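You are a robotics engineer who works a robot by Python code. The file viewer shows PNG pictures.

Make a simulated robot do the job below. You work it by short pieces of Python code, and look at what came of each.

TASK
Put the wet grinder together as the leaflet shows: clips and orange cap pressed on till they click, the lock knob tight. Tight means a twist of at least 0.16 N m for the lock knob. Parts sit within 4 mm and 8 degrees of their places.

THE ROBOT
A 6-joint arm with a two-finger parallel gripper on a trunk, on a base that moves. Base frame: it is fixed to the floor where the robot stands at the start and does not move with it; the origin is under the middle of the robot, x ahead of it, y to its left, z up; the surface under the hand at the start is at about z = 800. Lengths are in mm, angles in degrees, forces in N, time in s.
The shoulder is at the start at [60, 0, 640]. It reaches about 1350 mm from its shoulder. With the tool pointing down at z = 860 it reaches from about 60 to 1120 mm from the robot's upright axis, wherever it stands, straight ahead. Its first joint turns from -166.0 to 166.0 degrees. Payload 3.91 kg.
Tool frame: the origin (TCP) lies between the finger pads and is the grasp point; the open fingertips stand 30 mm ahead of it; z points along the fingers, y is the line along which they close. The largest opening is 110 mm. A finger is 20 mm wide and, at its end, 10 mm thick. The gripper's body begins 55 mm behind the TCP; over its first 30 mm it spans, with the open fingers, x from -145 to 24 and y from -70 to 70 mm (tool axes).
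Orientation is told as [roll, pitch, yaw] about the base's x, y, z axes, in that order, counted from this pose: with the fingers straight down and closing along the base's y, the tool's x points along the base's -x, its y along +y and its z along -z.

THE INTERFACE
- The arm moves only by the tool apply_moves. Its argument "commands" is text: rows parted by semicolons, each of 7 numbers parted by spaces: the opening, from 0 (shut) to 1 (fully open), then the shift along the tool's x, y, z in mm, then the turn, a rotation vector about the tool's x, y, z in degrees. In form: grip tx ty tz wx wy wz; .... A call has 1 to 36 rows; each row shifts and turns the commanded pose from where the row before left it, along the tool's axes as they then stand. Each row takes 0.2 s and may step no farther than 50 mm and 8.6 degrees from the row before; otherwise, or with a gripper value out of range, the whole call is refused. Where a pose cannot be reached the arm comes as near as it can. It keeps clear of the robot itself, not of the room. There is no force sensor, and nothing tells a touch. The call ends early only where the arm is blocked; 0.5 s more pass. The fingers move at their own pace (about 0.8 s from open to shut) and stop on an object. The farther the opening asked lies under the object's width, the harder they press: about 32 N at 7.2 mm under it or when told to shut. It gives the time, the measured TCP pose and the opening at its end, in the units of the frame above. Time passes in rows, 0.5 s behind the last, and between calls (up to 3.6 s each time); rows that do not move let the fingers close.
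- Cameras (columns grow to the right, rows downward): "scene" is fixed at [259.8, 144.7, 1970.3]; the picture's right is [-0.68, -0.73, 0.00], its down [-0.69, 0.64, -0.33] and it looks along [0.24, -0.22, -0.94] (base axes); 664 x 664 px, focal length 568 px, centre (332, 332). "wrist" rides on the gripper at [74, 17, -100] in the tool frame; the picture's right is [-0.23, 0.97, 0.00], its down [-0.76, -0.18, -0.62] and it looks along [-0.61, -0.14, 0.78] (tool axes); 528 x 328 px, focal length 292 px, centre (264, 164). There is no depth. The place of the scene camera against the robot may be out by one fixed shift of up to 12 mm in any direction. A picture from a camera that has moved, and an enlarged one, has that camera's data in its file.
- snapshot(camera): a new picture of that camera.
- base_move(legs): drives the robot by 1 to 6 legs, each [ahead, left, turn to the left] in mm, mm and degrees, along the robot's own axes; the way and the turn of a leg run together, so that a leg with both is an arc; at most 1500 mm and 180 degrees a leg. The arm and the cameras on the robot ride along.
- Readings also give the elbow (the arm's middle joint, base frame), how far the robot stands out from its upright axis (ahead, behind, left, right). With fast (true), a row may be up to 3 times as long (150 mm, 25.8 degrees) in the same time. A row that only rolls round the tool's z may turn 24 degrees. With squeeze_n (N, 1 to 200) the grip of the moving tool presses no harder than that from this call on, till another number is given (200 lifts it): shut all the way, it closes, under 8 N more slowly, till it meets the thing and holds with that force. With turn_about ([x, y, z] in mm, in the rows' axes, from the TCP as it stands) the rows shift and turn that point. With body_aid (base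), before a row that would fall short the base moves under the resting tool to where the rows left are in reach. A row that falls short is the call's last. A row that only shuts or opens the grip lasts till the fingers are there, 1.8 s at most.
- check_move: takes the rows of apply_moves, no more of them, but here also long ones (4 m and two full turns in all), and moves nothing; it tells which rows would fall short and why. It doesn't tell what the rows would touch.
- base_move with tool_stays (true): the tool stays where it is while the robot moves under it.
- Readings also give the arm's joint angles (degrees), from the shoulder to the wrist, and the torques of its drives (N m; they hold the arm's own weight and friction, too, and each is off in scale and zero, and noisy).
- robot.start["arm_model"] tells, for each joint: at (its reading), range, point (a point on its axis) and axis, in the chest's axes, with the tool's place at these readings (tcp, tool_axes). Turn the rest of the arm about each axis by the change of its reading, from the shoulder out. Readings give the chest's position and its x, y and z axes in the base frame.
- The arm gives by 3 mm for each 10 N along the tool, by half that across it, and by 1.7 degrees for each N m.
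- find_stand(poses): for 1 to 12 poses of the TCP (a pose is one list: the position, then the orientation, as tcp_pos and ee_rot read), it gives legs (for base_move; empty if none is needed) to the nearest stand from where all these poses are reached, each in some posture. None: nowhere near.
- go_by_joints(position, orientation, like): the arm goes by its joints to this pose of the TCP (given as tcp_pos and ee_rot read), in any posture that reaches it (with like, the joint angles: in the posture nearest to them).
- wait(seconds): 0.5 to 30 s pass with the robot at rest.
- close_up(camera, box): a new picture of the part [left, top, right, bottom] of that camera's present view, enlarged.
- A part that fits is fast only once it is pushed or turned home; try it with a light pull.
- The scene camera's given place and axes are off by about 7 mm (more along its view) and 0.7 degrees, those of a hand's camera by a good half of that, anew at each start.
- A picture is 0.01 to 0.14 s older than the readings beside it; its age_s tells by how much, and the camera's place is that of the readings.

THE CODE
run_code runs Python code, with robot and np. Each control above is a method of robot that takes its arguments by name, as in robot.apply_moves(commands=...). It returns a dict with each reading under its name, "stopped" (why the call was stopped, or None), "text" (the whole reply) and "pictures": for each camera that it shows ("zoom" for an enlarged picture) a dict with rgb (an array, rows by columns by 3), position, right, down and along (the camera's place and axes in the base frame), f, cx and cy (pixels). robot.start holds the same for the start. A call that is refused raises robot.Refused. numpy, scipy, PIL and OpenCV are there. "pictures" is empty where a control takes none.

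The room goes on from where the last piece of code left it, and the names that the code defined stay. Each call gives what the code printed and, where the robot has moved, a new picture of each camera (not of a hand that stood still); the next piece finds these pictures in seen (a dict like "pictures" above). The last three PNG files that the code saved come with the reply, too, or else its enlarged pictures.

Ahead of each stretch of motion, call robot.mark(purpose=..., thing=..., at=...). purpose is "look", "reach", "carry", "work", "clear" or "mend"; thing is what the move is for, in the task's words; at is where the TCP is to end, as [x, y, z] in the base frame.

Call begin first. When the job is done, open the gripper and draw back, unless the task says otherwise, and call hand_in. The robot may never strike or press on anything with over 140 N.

Request:
begin()

```text
The code runs in /workdir/runs/start0.
time_s: 0.0
tcp_pos: [425.9, -413.3, 1153.1]
ee_rot: [-0.1, 0.0, 0.0]
gripper_width: 109.9
joint angles: [48.5, -3.1, 0.0, 84.7, 0.0, 98.2, -48.5]
joint torques: [0.56, -21.27, 1.24, -17.52, 0.11, -0.36, -0.34]
elbow: [70.0, -9.2, 1233.8]
robot x, y, heading: [-1.2, 0.0, -0.1]
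stands out: [573.0, 305.0, 305.0, 483.0]
chest position: [62.1, -1.0, 639.4]
chest axes: [[1.0, 0.0, -0.0021], [0.0, 1.0, 0.0013], [0.0021, -0.0013, 1.0]]
at 0 s; pictures: scene, wrist
```

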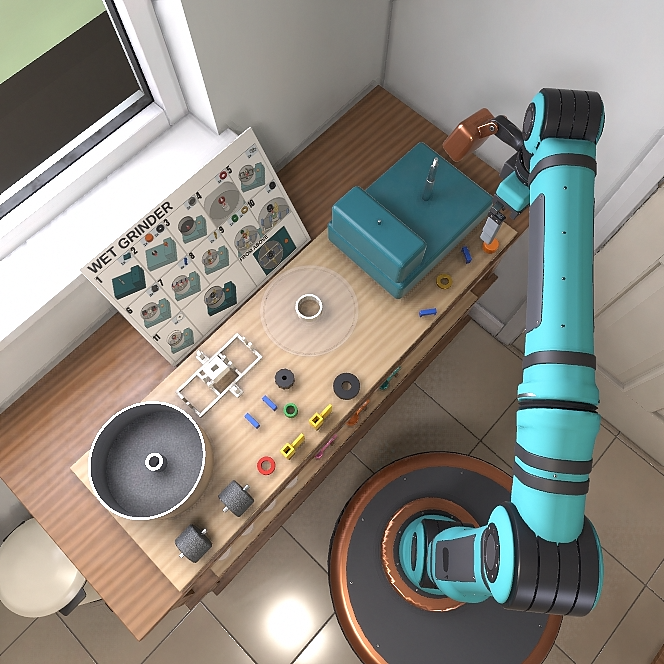

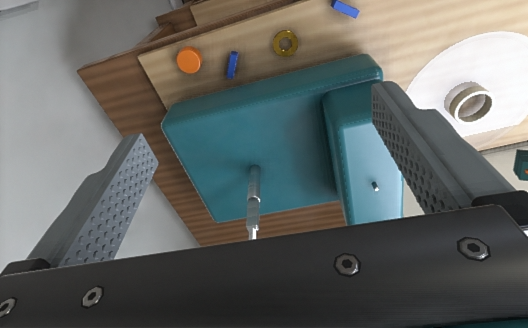

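```python
import json
from PIL import Image
print(robot.start.keys())
print(robot.start['arm_model'])
def save(p,name,scale=1):
    im=Image.fromarray(np.asarray(p['rgb']).astype(np.uint8))
    if scale!=1: im=im.resize((int(im.width*scale),int(im.height*scale)),Image.LANCZOS)
    im.save(name)
    return im
r=robot.close_up(camera='scene',box=[75,120,320,370])
print(r['text'])
p=r['pictures']['zoom']; print(p['rgb'].shape,{k:v for k,v in p.items() if k!='rgb'})
im=save(p,'leaf.png')
for k,v in robot.start['pictures'].items(): print(k,{a:b for a,b in v.items() if a!='rgb'})
```

```text
dict_keys(['stopped', 'text', 'time_s', 'tcp_pos', 'ee_rot', 'gripper_width', 'joint angles', 'joint torques', 'elbow', 'robot x, y, heading', 'stands out', 'chest position', 'chest axes', 'pictures', 'arm_model'])
{'at': [48.48, -3.05, 0.0, 84.72, -0.05, 98.17, -48.5], 'range': [[-164.0, 164.0], [-84.0, 118.0], [0.0, 0.0], [2.0, 147.0], [-164.0, 164.0], [-115.0, 115.0], [-172.0, 172.0]], 'point': [[-1.0, 0.7, -149.3], [-1.4, 0.8, 0.7], [-8.0, 8.2, 178.2], [7.0, -9.3, 595.1], [117.3, -133.9, 666.6], [361.2, -409.5, 721.4], [361.5, -409.8, 651.5]], 'axis': [[0.0021, -0.0013, -1.0], [0.7487, 0.6629, 0.0007], [0.0, 0.0, 0.0], [0.7487, 0.6629, 0.0007], [0.6556, -0.7406, 0.1473], [0.7488, 0.6628, -0.0001], [0.0034, -0.004, -1.0]], 'slides': [False, False, False, False, False, False, False], 'tcp': [361.9, -410.3, 516.5], 'tool_axes': [[-1.0, -0.0002, -0.0034], [-0.0002, 1.0, -0.004], [0.0034, -0.004, -1.0]]}
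2.66 times; it has an f, cx and cy of its own
(664, 664, 3) {'position': array([ 259.8,  144.7, 1970.3]), 'right': array([-0.6789, -0.7342,  0.    ]), 'down': array([-0.6933,  0.641 , -0.3294]), 'along': array([ 0.2418, -0.2236, -0.9442]), 'f': 1507.5, 'cx': 689.2, 'cy': 563.1, 'age_s': 0.093}
scene {'position': array([ 259.8,  144.7, 1970.3]), 'right': array([-0.6789, -0.7342,  0.    ]), 'down': array([-0.6933,  0.641 , -0.3294]), 'along': array([ 0.2418, -0.2236, -0.9442]), 'f': 567.6, 'cx': 332.0, 'cy': 332.0, 'age_s': 0.093}
wrist {'position': array([ 353.4, -395.3, 1252.5]), 'right': array([ 0.2258,  0.9742, -0.0012]), 'down': array([ 0.7618, -0.1757,  0.6236]), 'along': array([ 0.6073, -0.1417, -0.7818]), 'f': 292.0, 'cx': 264.0, 'cy': 164.0, 'age_s': 0.017}
at 0 s; pictures: leaf.png
```

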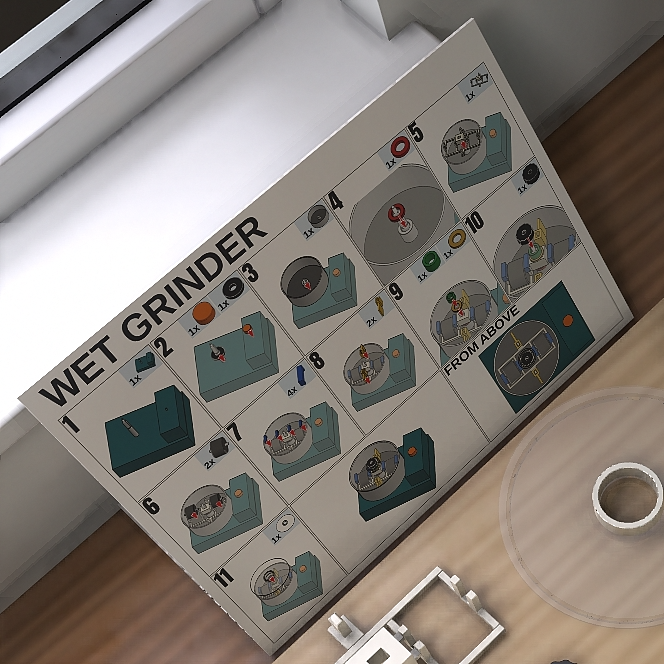

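```python
import cv2
S=robot.start['pictures']['scene']
def zoom(box,cam='scene'):
    return robot.close_up(camera=cam,box=box)['pictures']['zoom']
def to_zoom(p,base,uv):
    uv=np.asarray(uv,float)
    return (uv-[base['cx'],base['cy']])/base['f']*p['f']+[p['cx'],p['cy']]
def mosaic(box,K=6,step=100,size=110):
    x0,y0,x1,y1=box
    W=int((x1-x0)*K);H=int((y1-y0)*K)
    acc=np.zeros((H,W,3),np.float32);wt=np.zeros((H,W),np.float32)
    for y in range(y0,y1,step):
        for x in range(x0,x1,step):
            xx=min(x,664-size);yy=min(y,664-size)
            p=zoom([xx,yy,xx+size,yy+size])
            s=p['f']/S['f']
            # mosaic px -> scene px -> zoom px
            a=s/K
            M=np.array([[a,0,(x0-S['cx'])*s+p['cx']],[0,a,(y0-S['cy'])*s+p['cy']]])
            M[0,2]+=0.5*a-0.5; M[1,2]+=0.5*a-0.5
            w=cv2.warpAffine(p['rgb'].astype(np.float32),M,(W,H),flags=cv2.INTER_CUBIC|cv2.WARP_INVERSE_MAP)
            m=np.zeros(p['rgb'].shape[:2],np.float32);m[3:-3,3:-3]=1
            m=cv2.warpAffine(m,M,(W,H),flags=cv2.INTER_NEAREST|cv2.WARP_INVERSE_MAP)
            acc+=w*m[...,None];wt+=m
    return np.clip(acc/np.maximum(wt,1e-6)[...,None],0,255).astype(np.uint8)
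mos=mosaic([70,115,320,375])
Image.fromarray(mos).save('mos.png')
# corners in leaf.png
c=np.array([[17,398],[471,17],[634,319],[274,660]],float)
sc=(c-[689.2,563.1])/1507.5*567.6+332
mc=(sc-[70,115])*6
Hm=cv2.getPerspectiveTransform(mc.astype(np.float32),np.array([[0,0],[2000,0],[2000,1450],[0,1450]],np.float32))
leaf=cv2.warpPerspective(mos,Hm,(2000,1450),flags=cv2.INTER_CUBIC)
leafg=(255*np.clip(leaf/200.,0,1)**0.8).astype(np.uint8)
Image.fromarray(leafg).save('leaf_rect.png')
```

```text
at 0 s; pictures: mos.png, leaf_rect.png
```

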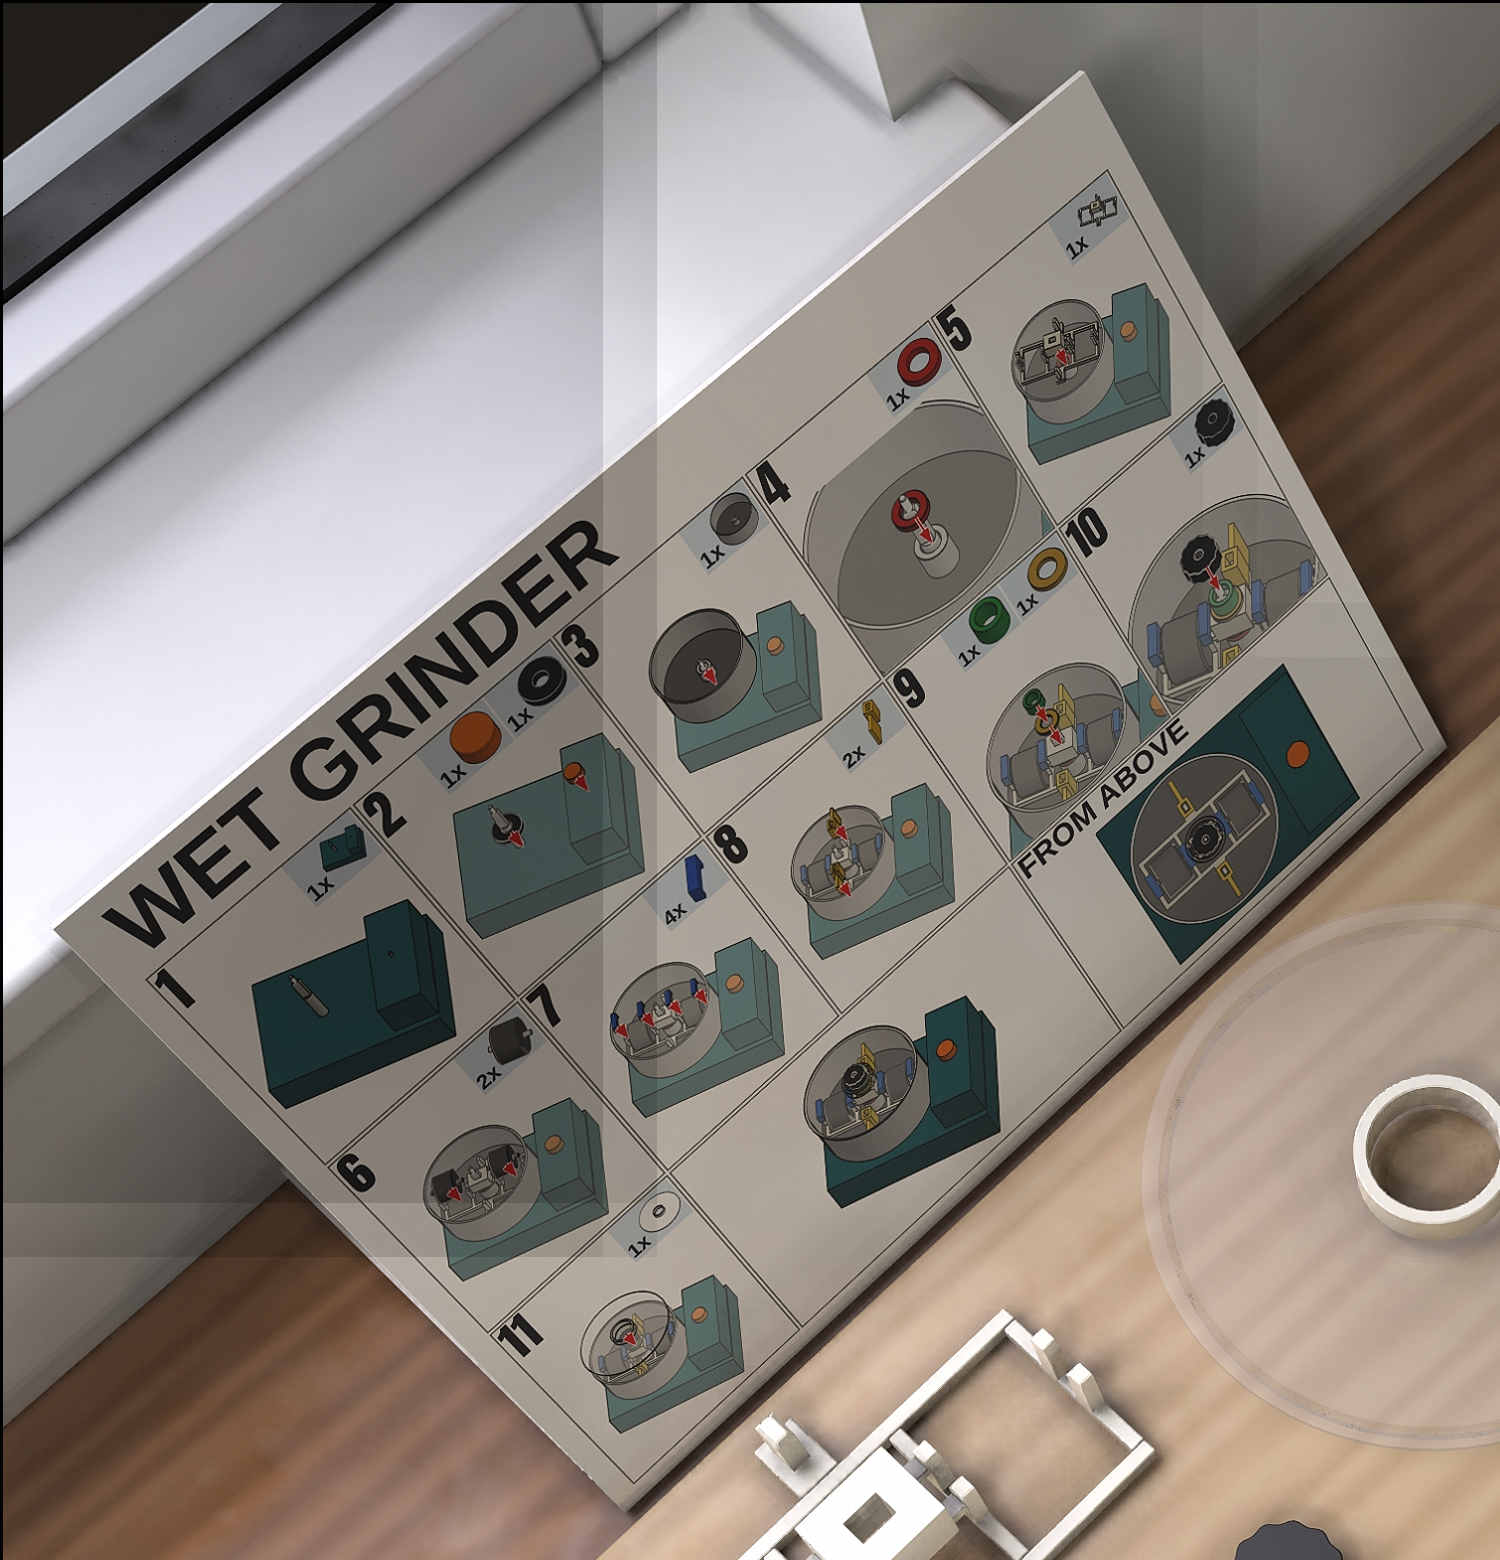

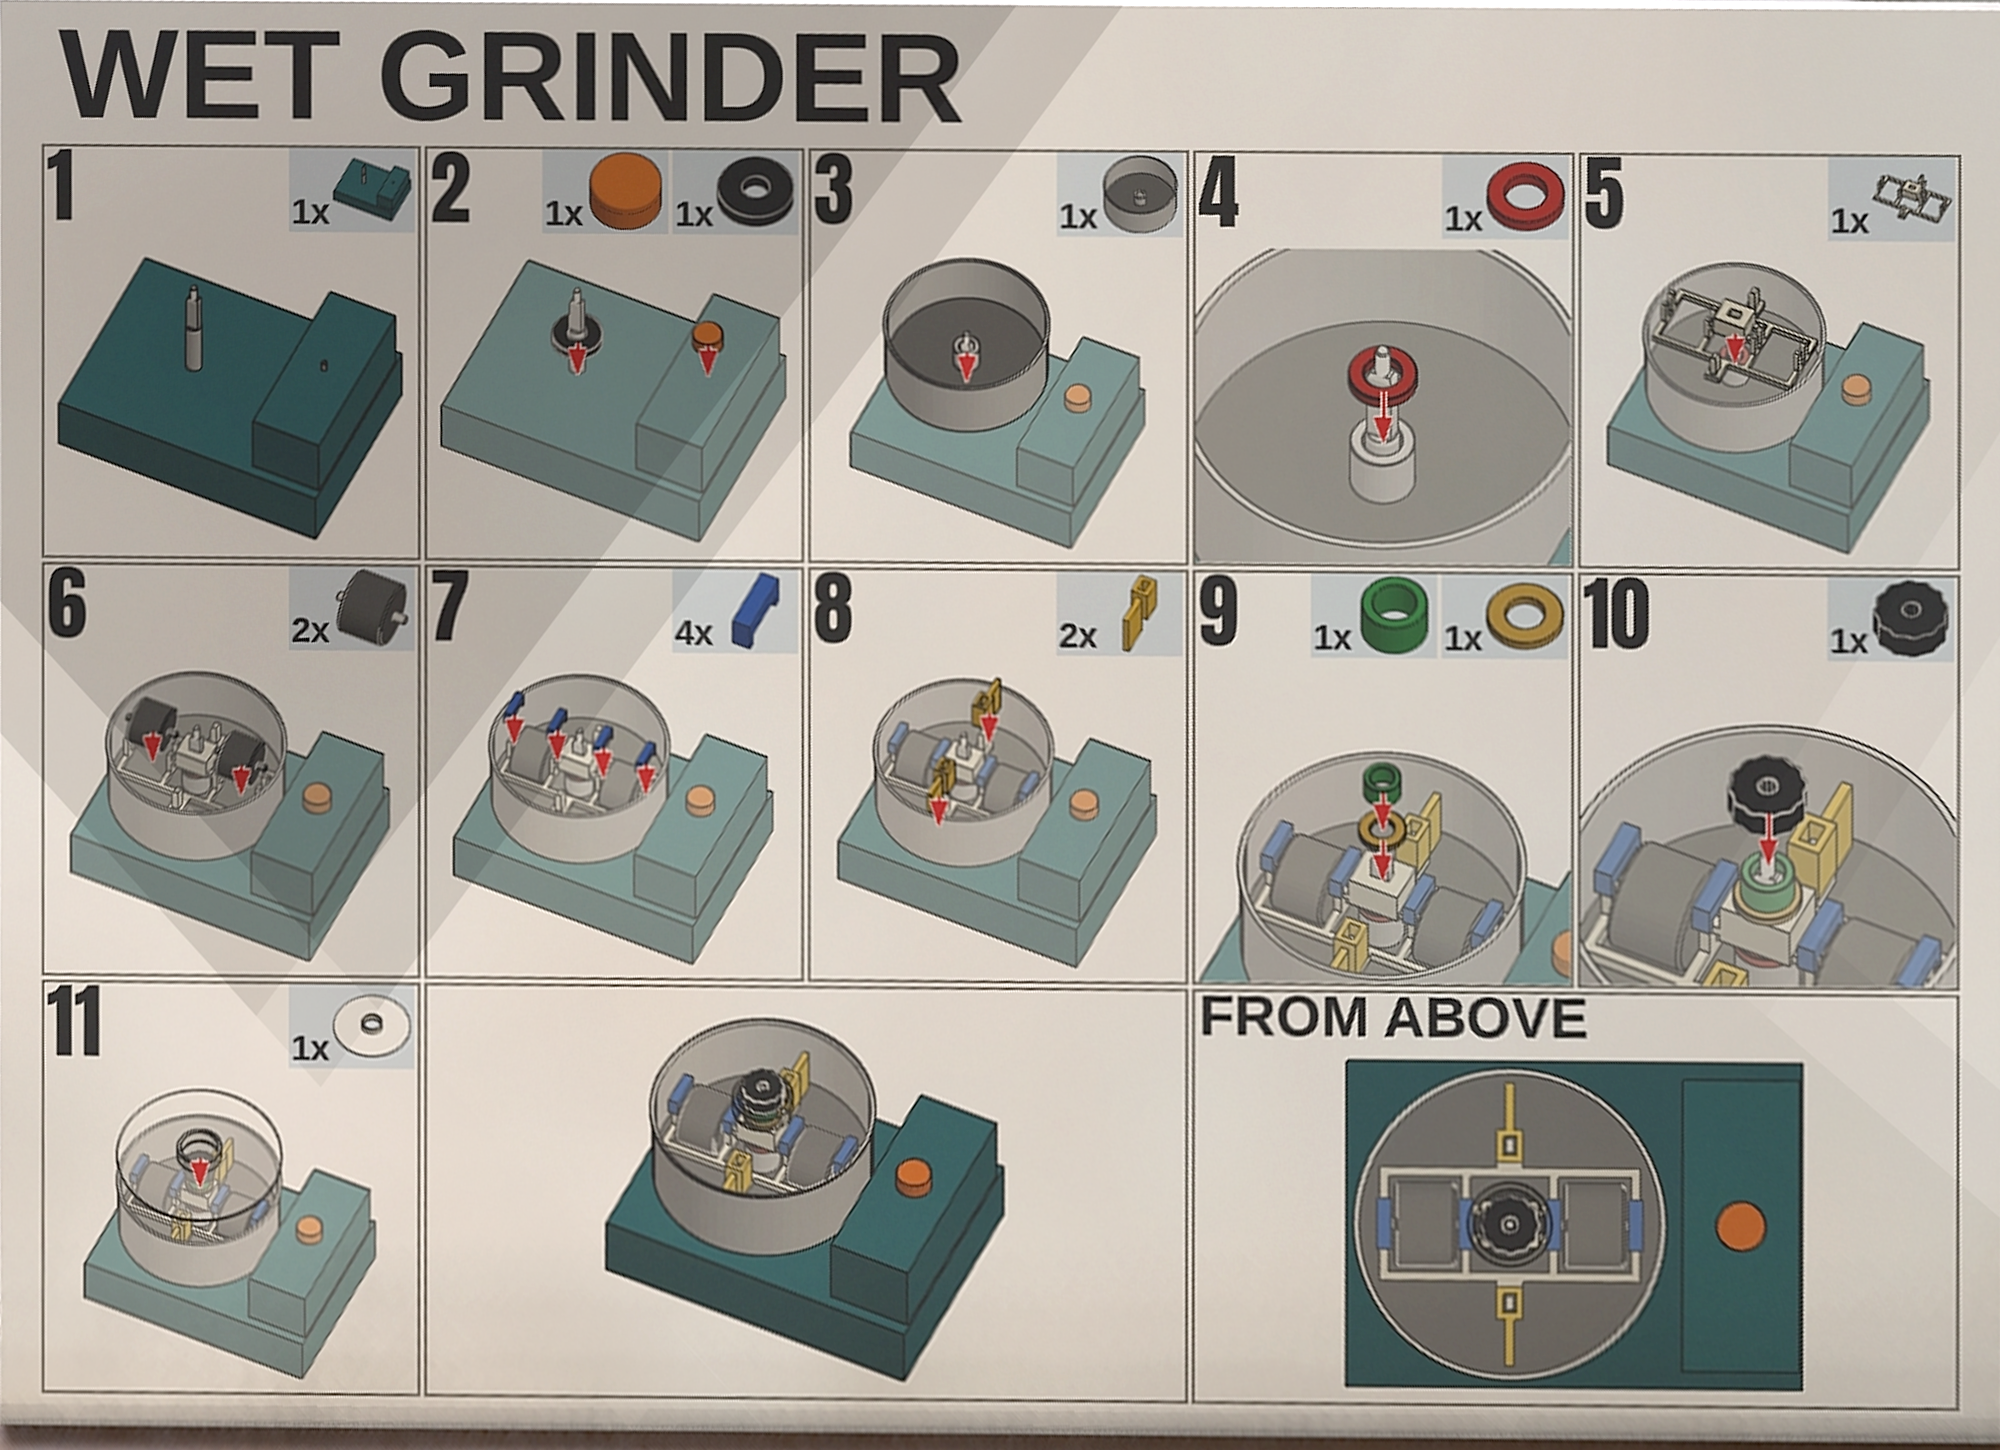

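```python
mA=mosaic([170,320,380,500],K=6)
Image.fromarray(mA).save('mA.png')
mB=mosaic([320,120,530,330],K=6)
Image.fromarray(mB).save('mB.png')
mC=mosaic([70,390,280,600],K=6)
Image.fromarray(mC).save('mC.png')
```

```text
at 0 s; pictures: mA.png, mB.png, mC.png
```

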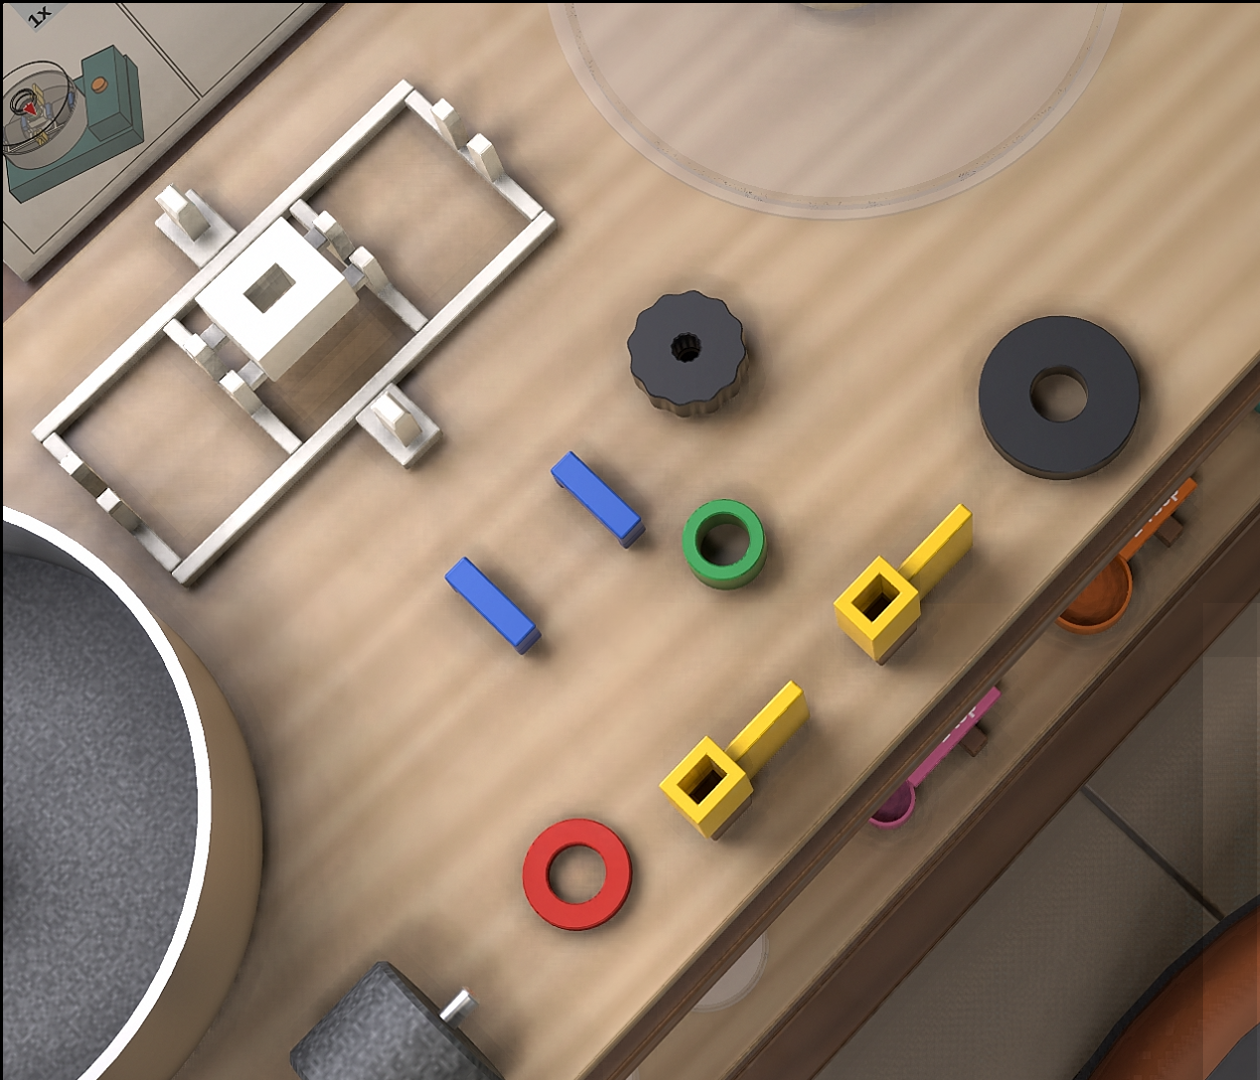

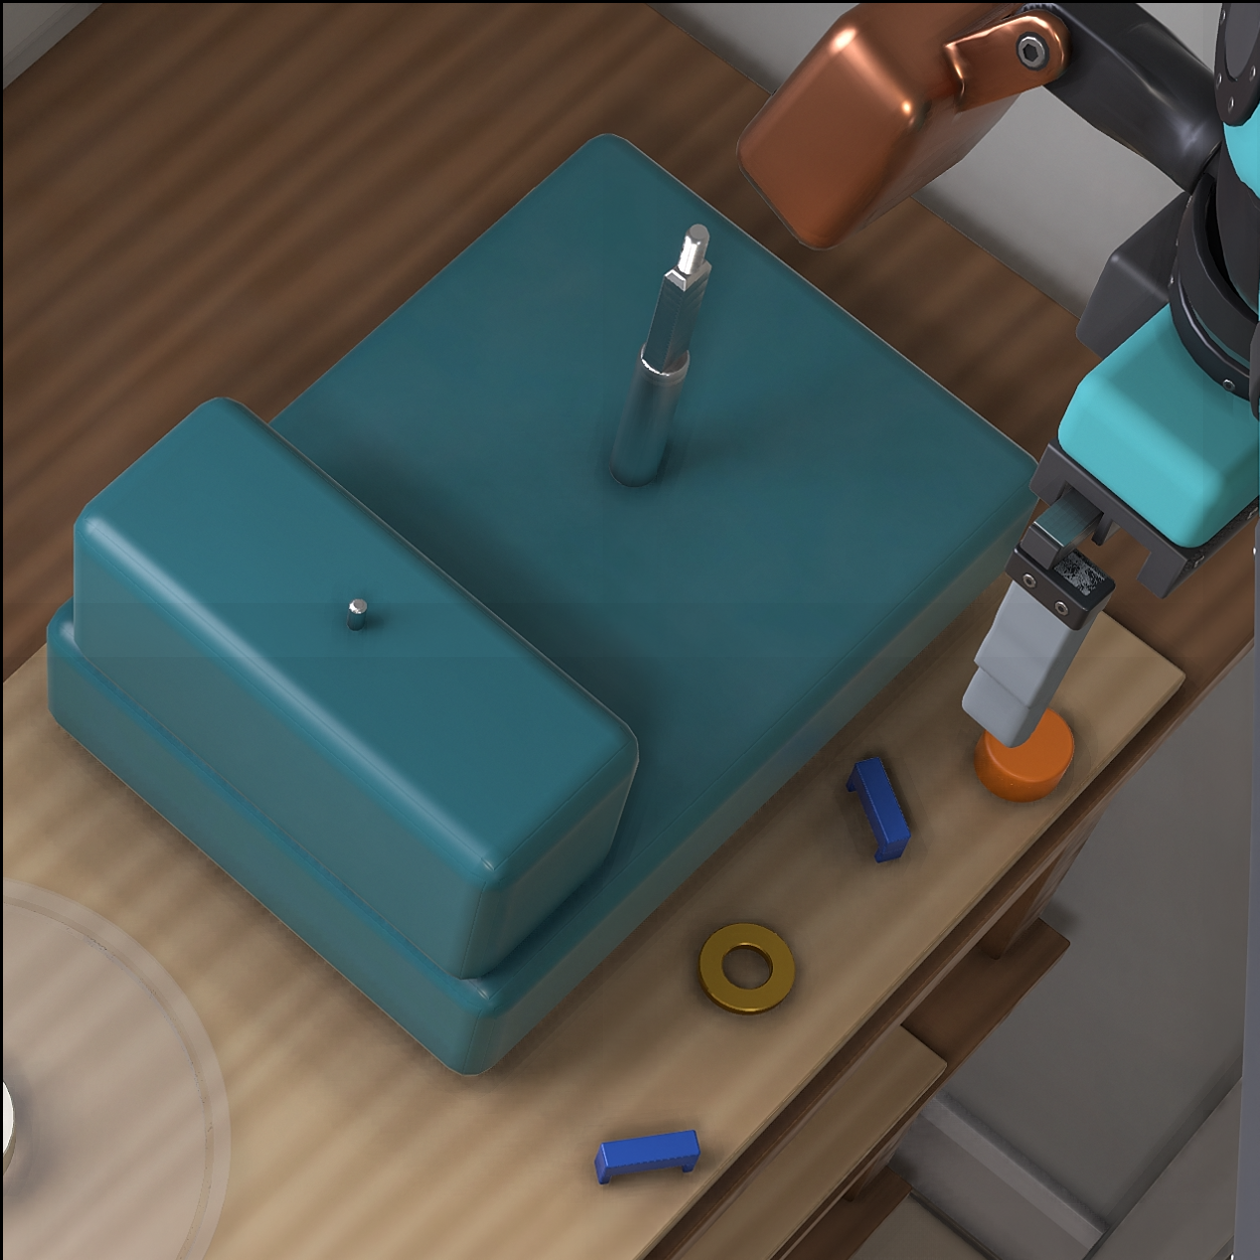

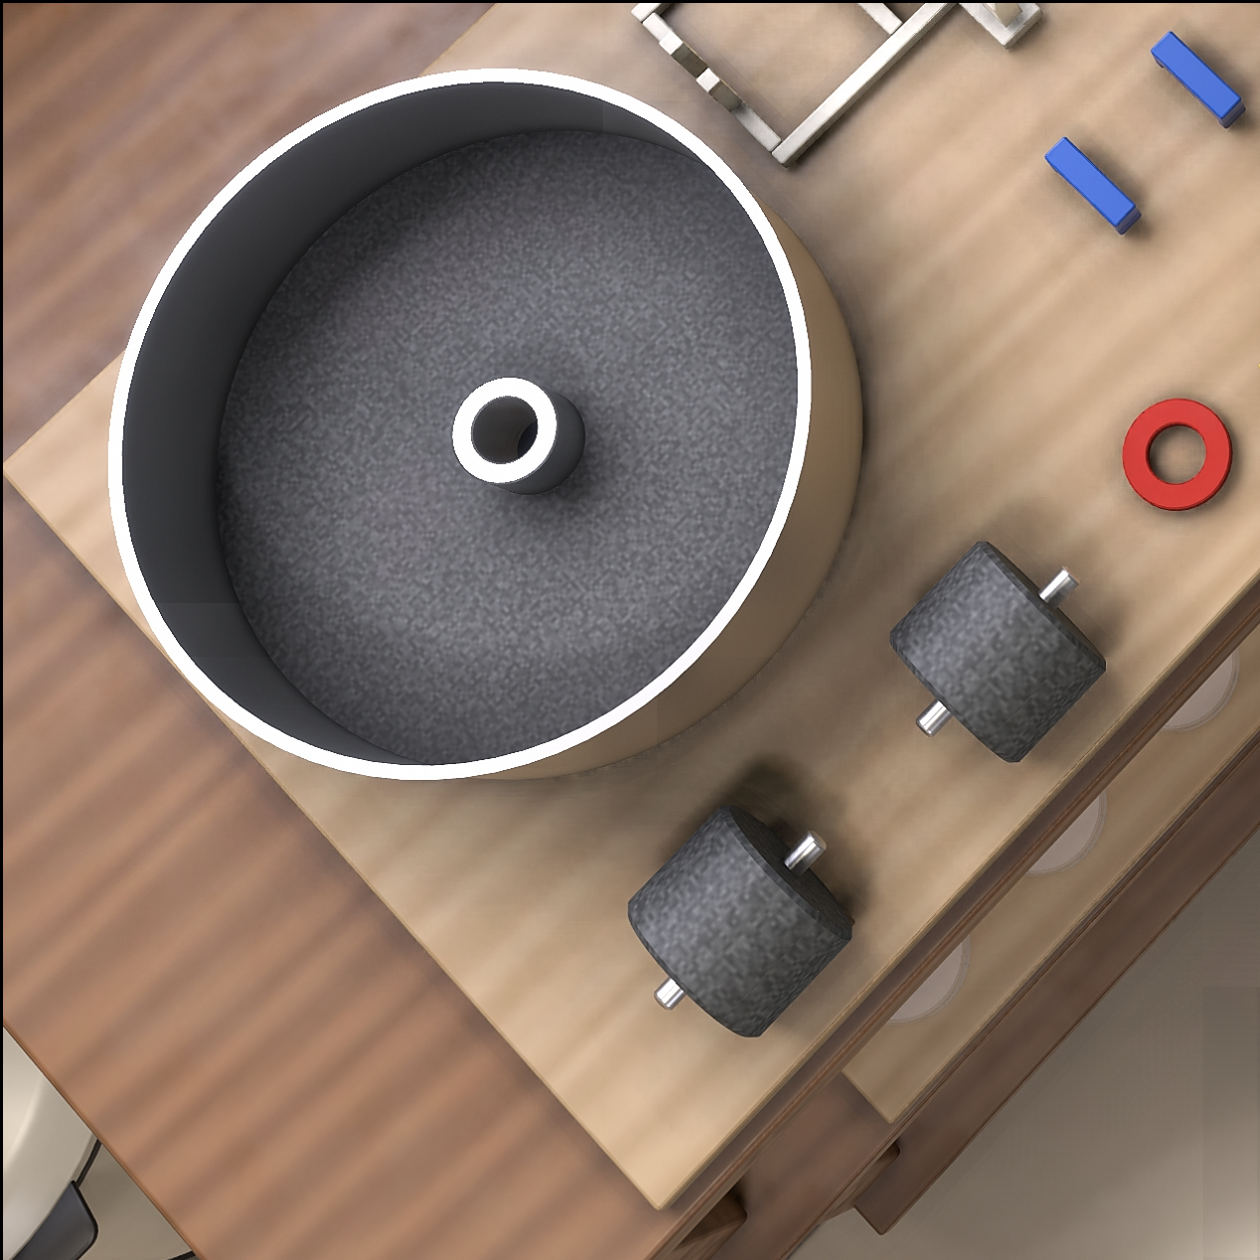

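```python
def crop(a,box,s,name):
    im=Image.fromarray(a).crop(box); im=im.resize((int(im.width*s),int(im.height*s)),Image.LANCZOS); im.save(name); return im
crop(leafg,(1190,570,1965,1400),1.9,'l1.png')
crop(leafg,(40,560,1190,980),1.7,'l2.png')
crop(leafg,(1190,150,1965,570),2.4,'l3.png')
```

```text
at 0 s; pictures: l1.png, l2.png, l3.png
```

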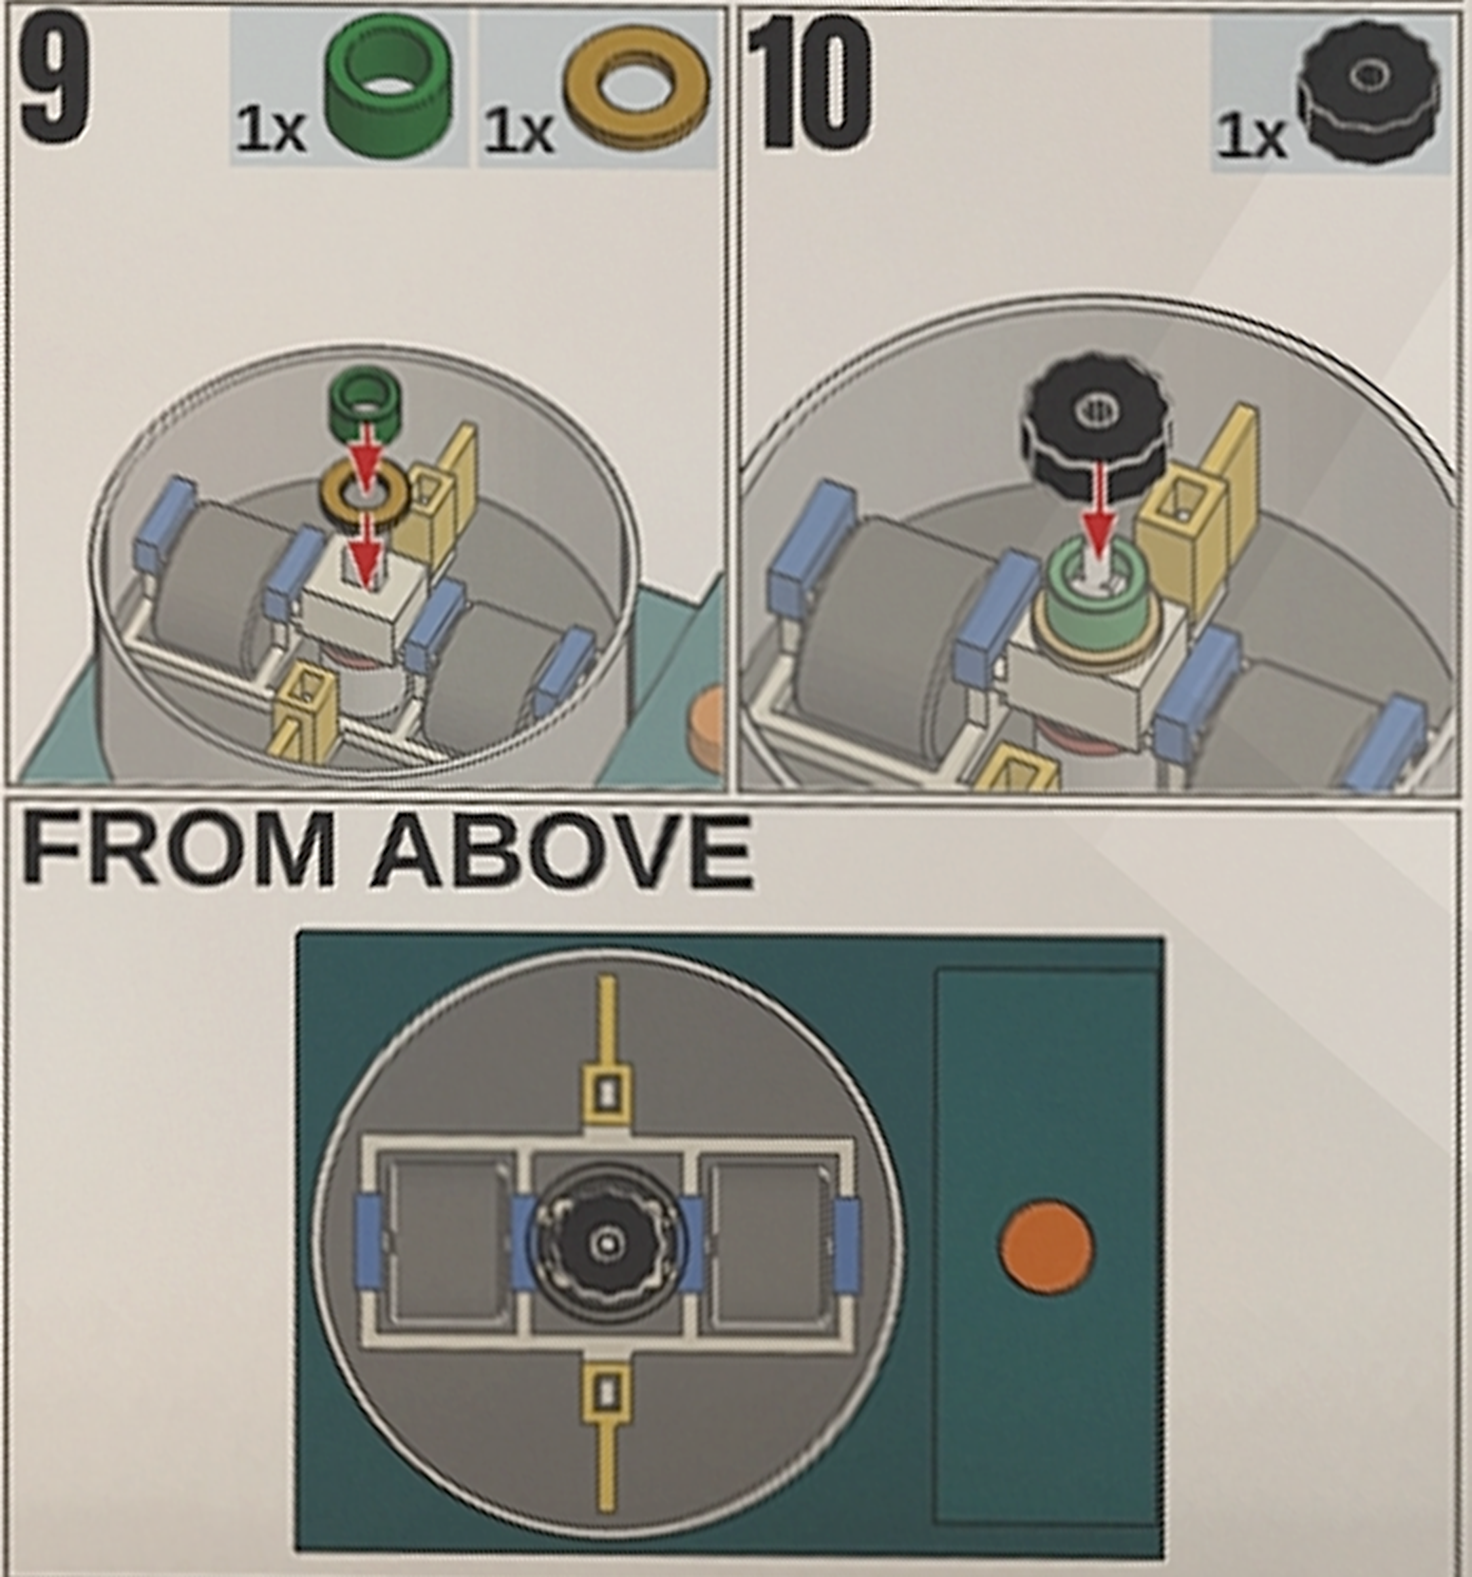

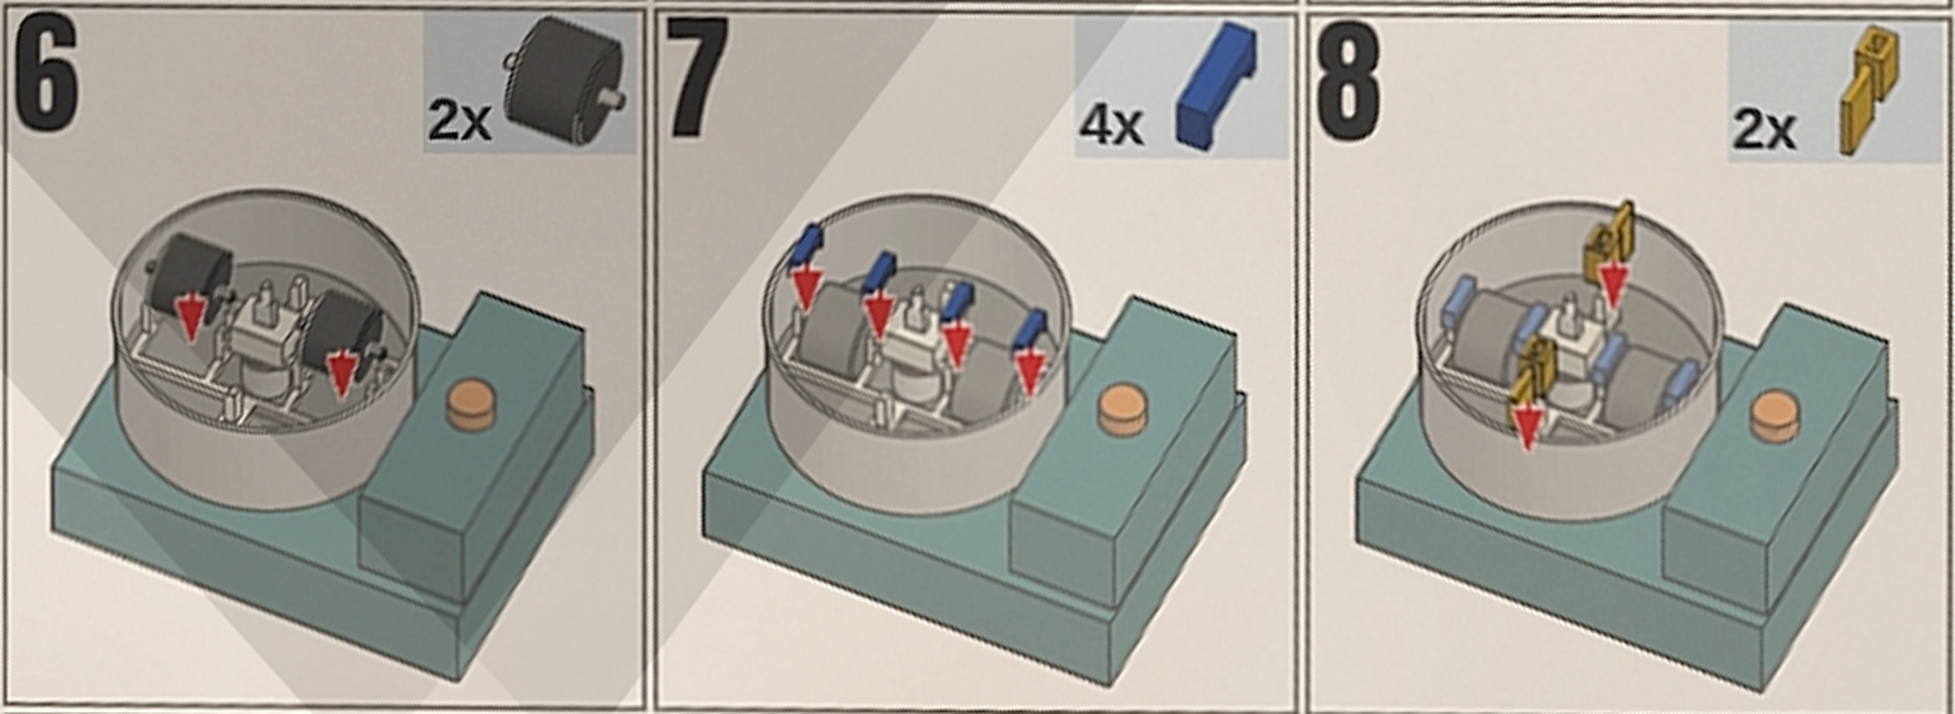

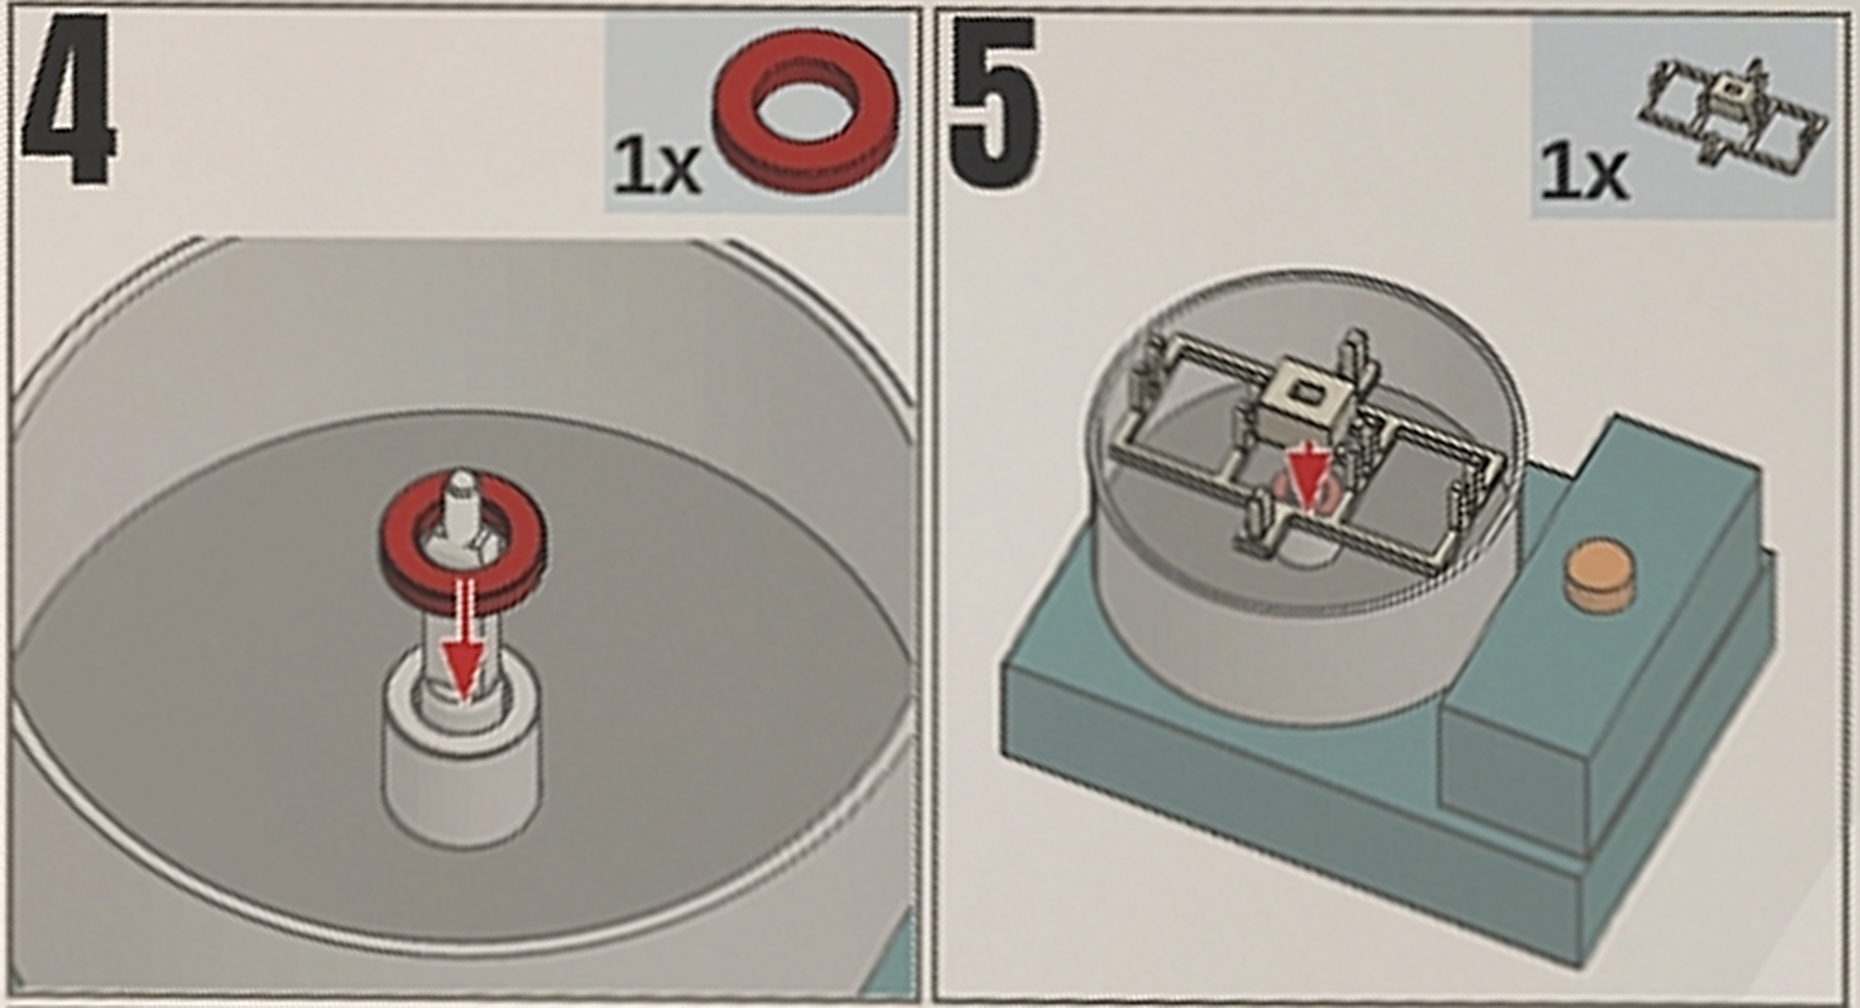

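```python
from scipy.spatial.transform import Rotation as Rot
from scipy.optimize import least_squares
R0=np.diag([-1.,1,-1])
def Rof(rpy): return Rot.from_euler('xyz',rpy,degrees=True).as_matrix()@R0
def rpyof(R): return Rot.from_matrix(R@R0).as_euler('xyz',degrees=True)
def ray(p,uv):
    d=p['along']+p['right']*(uv[0]-p['cx'])/p['f']+p['down']*(uv[1]-p['cy'])/p['f']
    return p['position'],d/np.linalg.norm(d)
def onz(p,uv,z):
    o,d=ray(p,uv); return o+d*(z-o[2])/d[2]
def proj(p,X):
    X=np.asarray(X,float)-p['position']
    z=X@p['along']
    return np.stack([X@p['right']/z*p['f']+p['cx'],X@p['down']/z*p['f']+p['cy']],-1)
def tri(rs):
    A=np.zeros((3,3));b=np.zeros(3)
    for o,d in rs:
        M=np.eye(3)-np.outer(d,d);A+=M;b+=M@o
    X=np.linalg.solve(A,b)
    return X,[np.linalg.norm(np.cross(X-o,d)) for o,d in rs]
def mosaic2(cam,box,K=6):
    """stitched enlarged picture, returned as a camera dict"""
    b=robot.snapshot(camera=cam); base=b['pictures'][cam]
    Hh,Ww=base['rgb'].shape[:2]
    sw,sh=Ww/K,Hh/K
    x0,y0,x1,y1=box
    W=int((x1-x0)*K);H=int((y1-y0)*K)
    acc=np.zeros((H,W,3),np.float32);wt=np.zeros((H,W),np.float32)
    out=dict(base); out['f']=base['f']*K; out['cx']=(base['cx']-x0)*K; out['cy']=(base['cy']-y0)*K
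    ny=max(1,int(np.ceil((y1-y0-sh)/(sh-6)))+1); nx=max(1,int(np.ceil((x1-x0-sw)/(sw-6)))+1)
    for y in np.linspace(y0,max(y0,y1-sh),ny):
        for x in np.linspace(x0,max(x0,x1-sw),nx):
            xx=min(x,Ww-sw);yy=min(y,Hh-sh)
            p=zoom([int(xx),int(yy),min(Ww,int(xx)+int(np.ceil(sw))),min(Hh,int(yy)+int(np.ceil(sh)))],cam)
            a=p['f']/out['f']
            M=np.array([[a,0,p['cx']-out['cx']*a+0.5*a-0.5],[0,a,p['cy']-out['cy']*a+0.5*a-0.5]])
            w=cv2.warpAffine(p['rgb'].astype(np.float32),M,(W,H),flags=cv2.INTER_CUBIC|cv2.WARP_INVERSE_MAP,borderMode=cv2.BORDER_REPLICATE)
            m=np.zeros(p['rgb'].shape[:2],np.uint8);m[1:-1,1:-1]=1
            m=cv2.distanceTransform(m,cv2.DIST_L2,3)+1e-3
            m=cv2.warpAffine(m,M,(W,H),flags=cv2.INTER_LINEAR|cv2.WARP_INVERSE_MAP)
            acc+=w*m[...,None];wt+=m
    out['rgb']=np.clip(acc/np.maximum(wt,1e-9)[...,None],0,255).astype(np.uint8)
    out['read']={k:v for k,v in b.items() if k not in('pictures','text')}
    return out
W0=mosaic2('wrist',[0,0,528,328],K=3)
print(W0['read'])
save(W0,'w0.png')
S0=mosaic2('scene',[40,100,620,660],K=6)
print(S0['rgb'].shape)
save(S0,'S0.png',0.4)
```

```text
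{'stopped': None, 'taken': ''}
(3360, 3480, 3)
at 0 s; pictures: w0.png, S0.png
```

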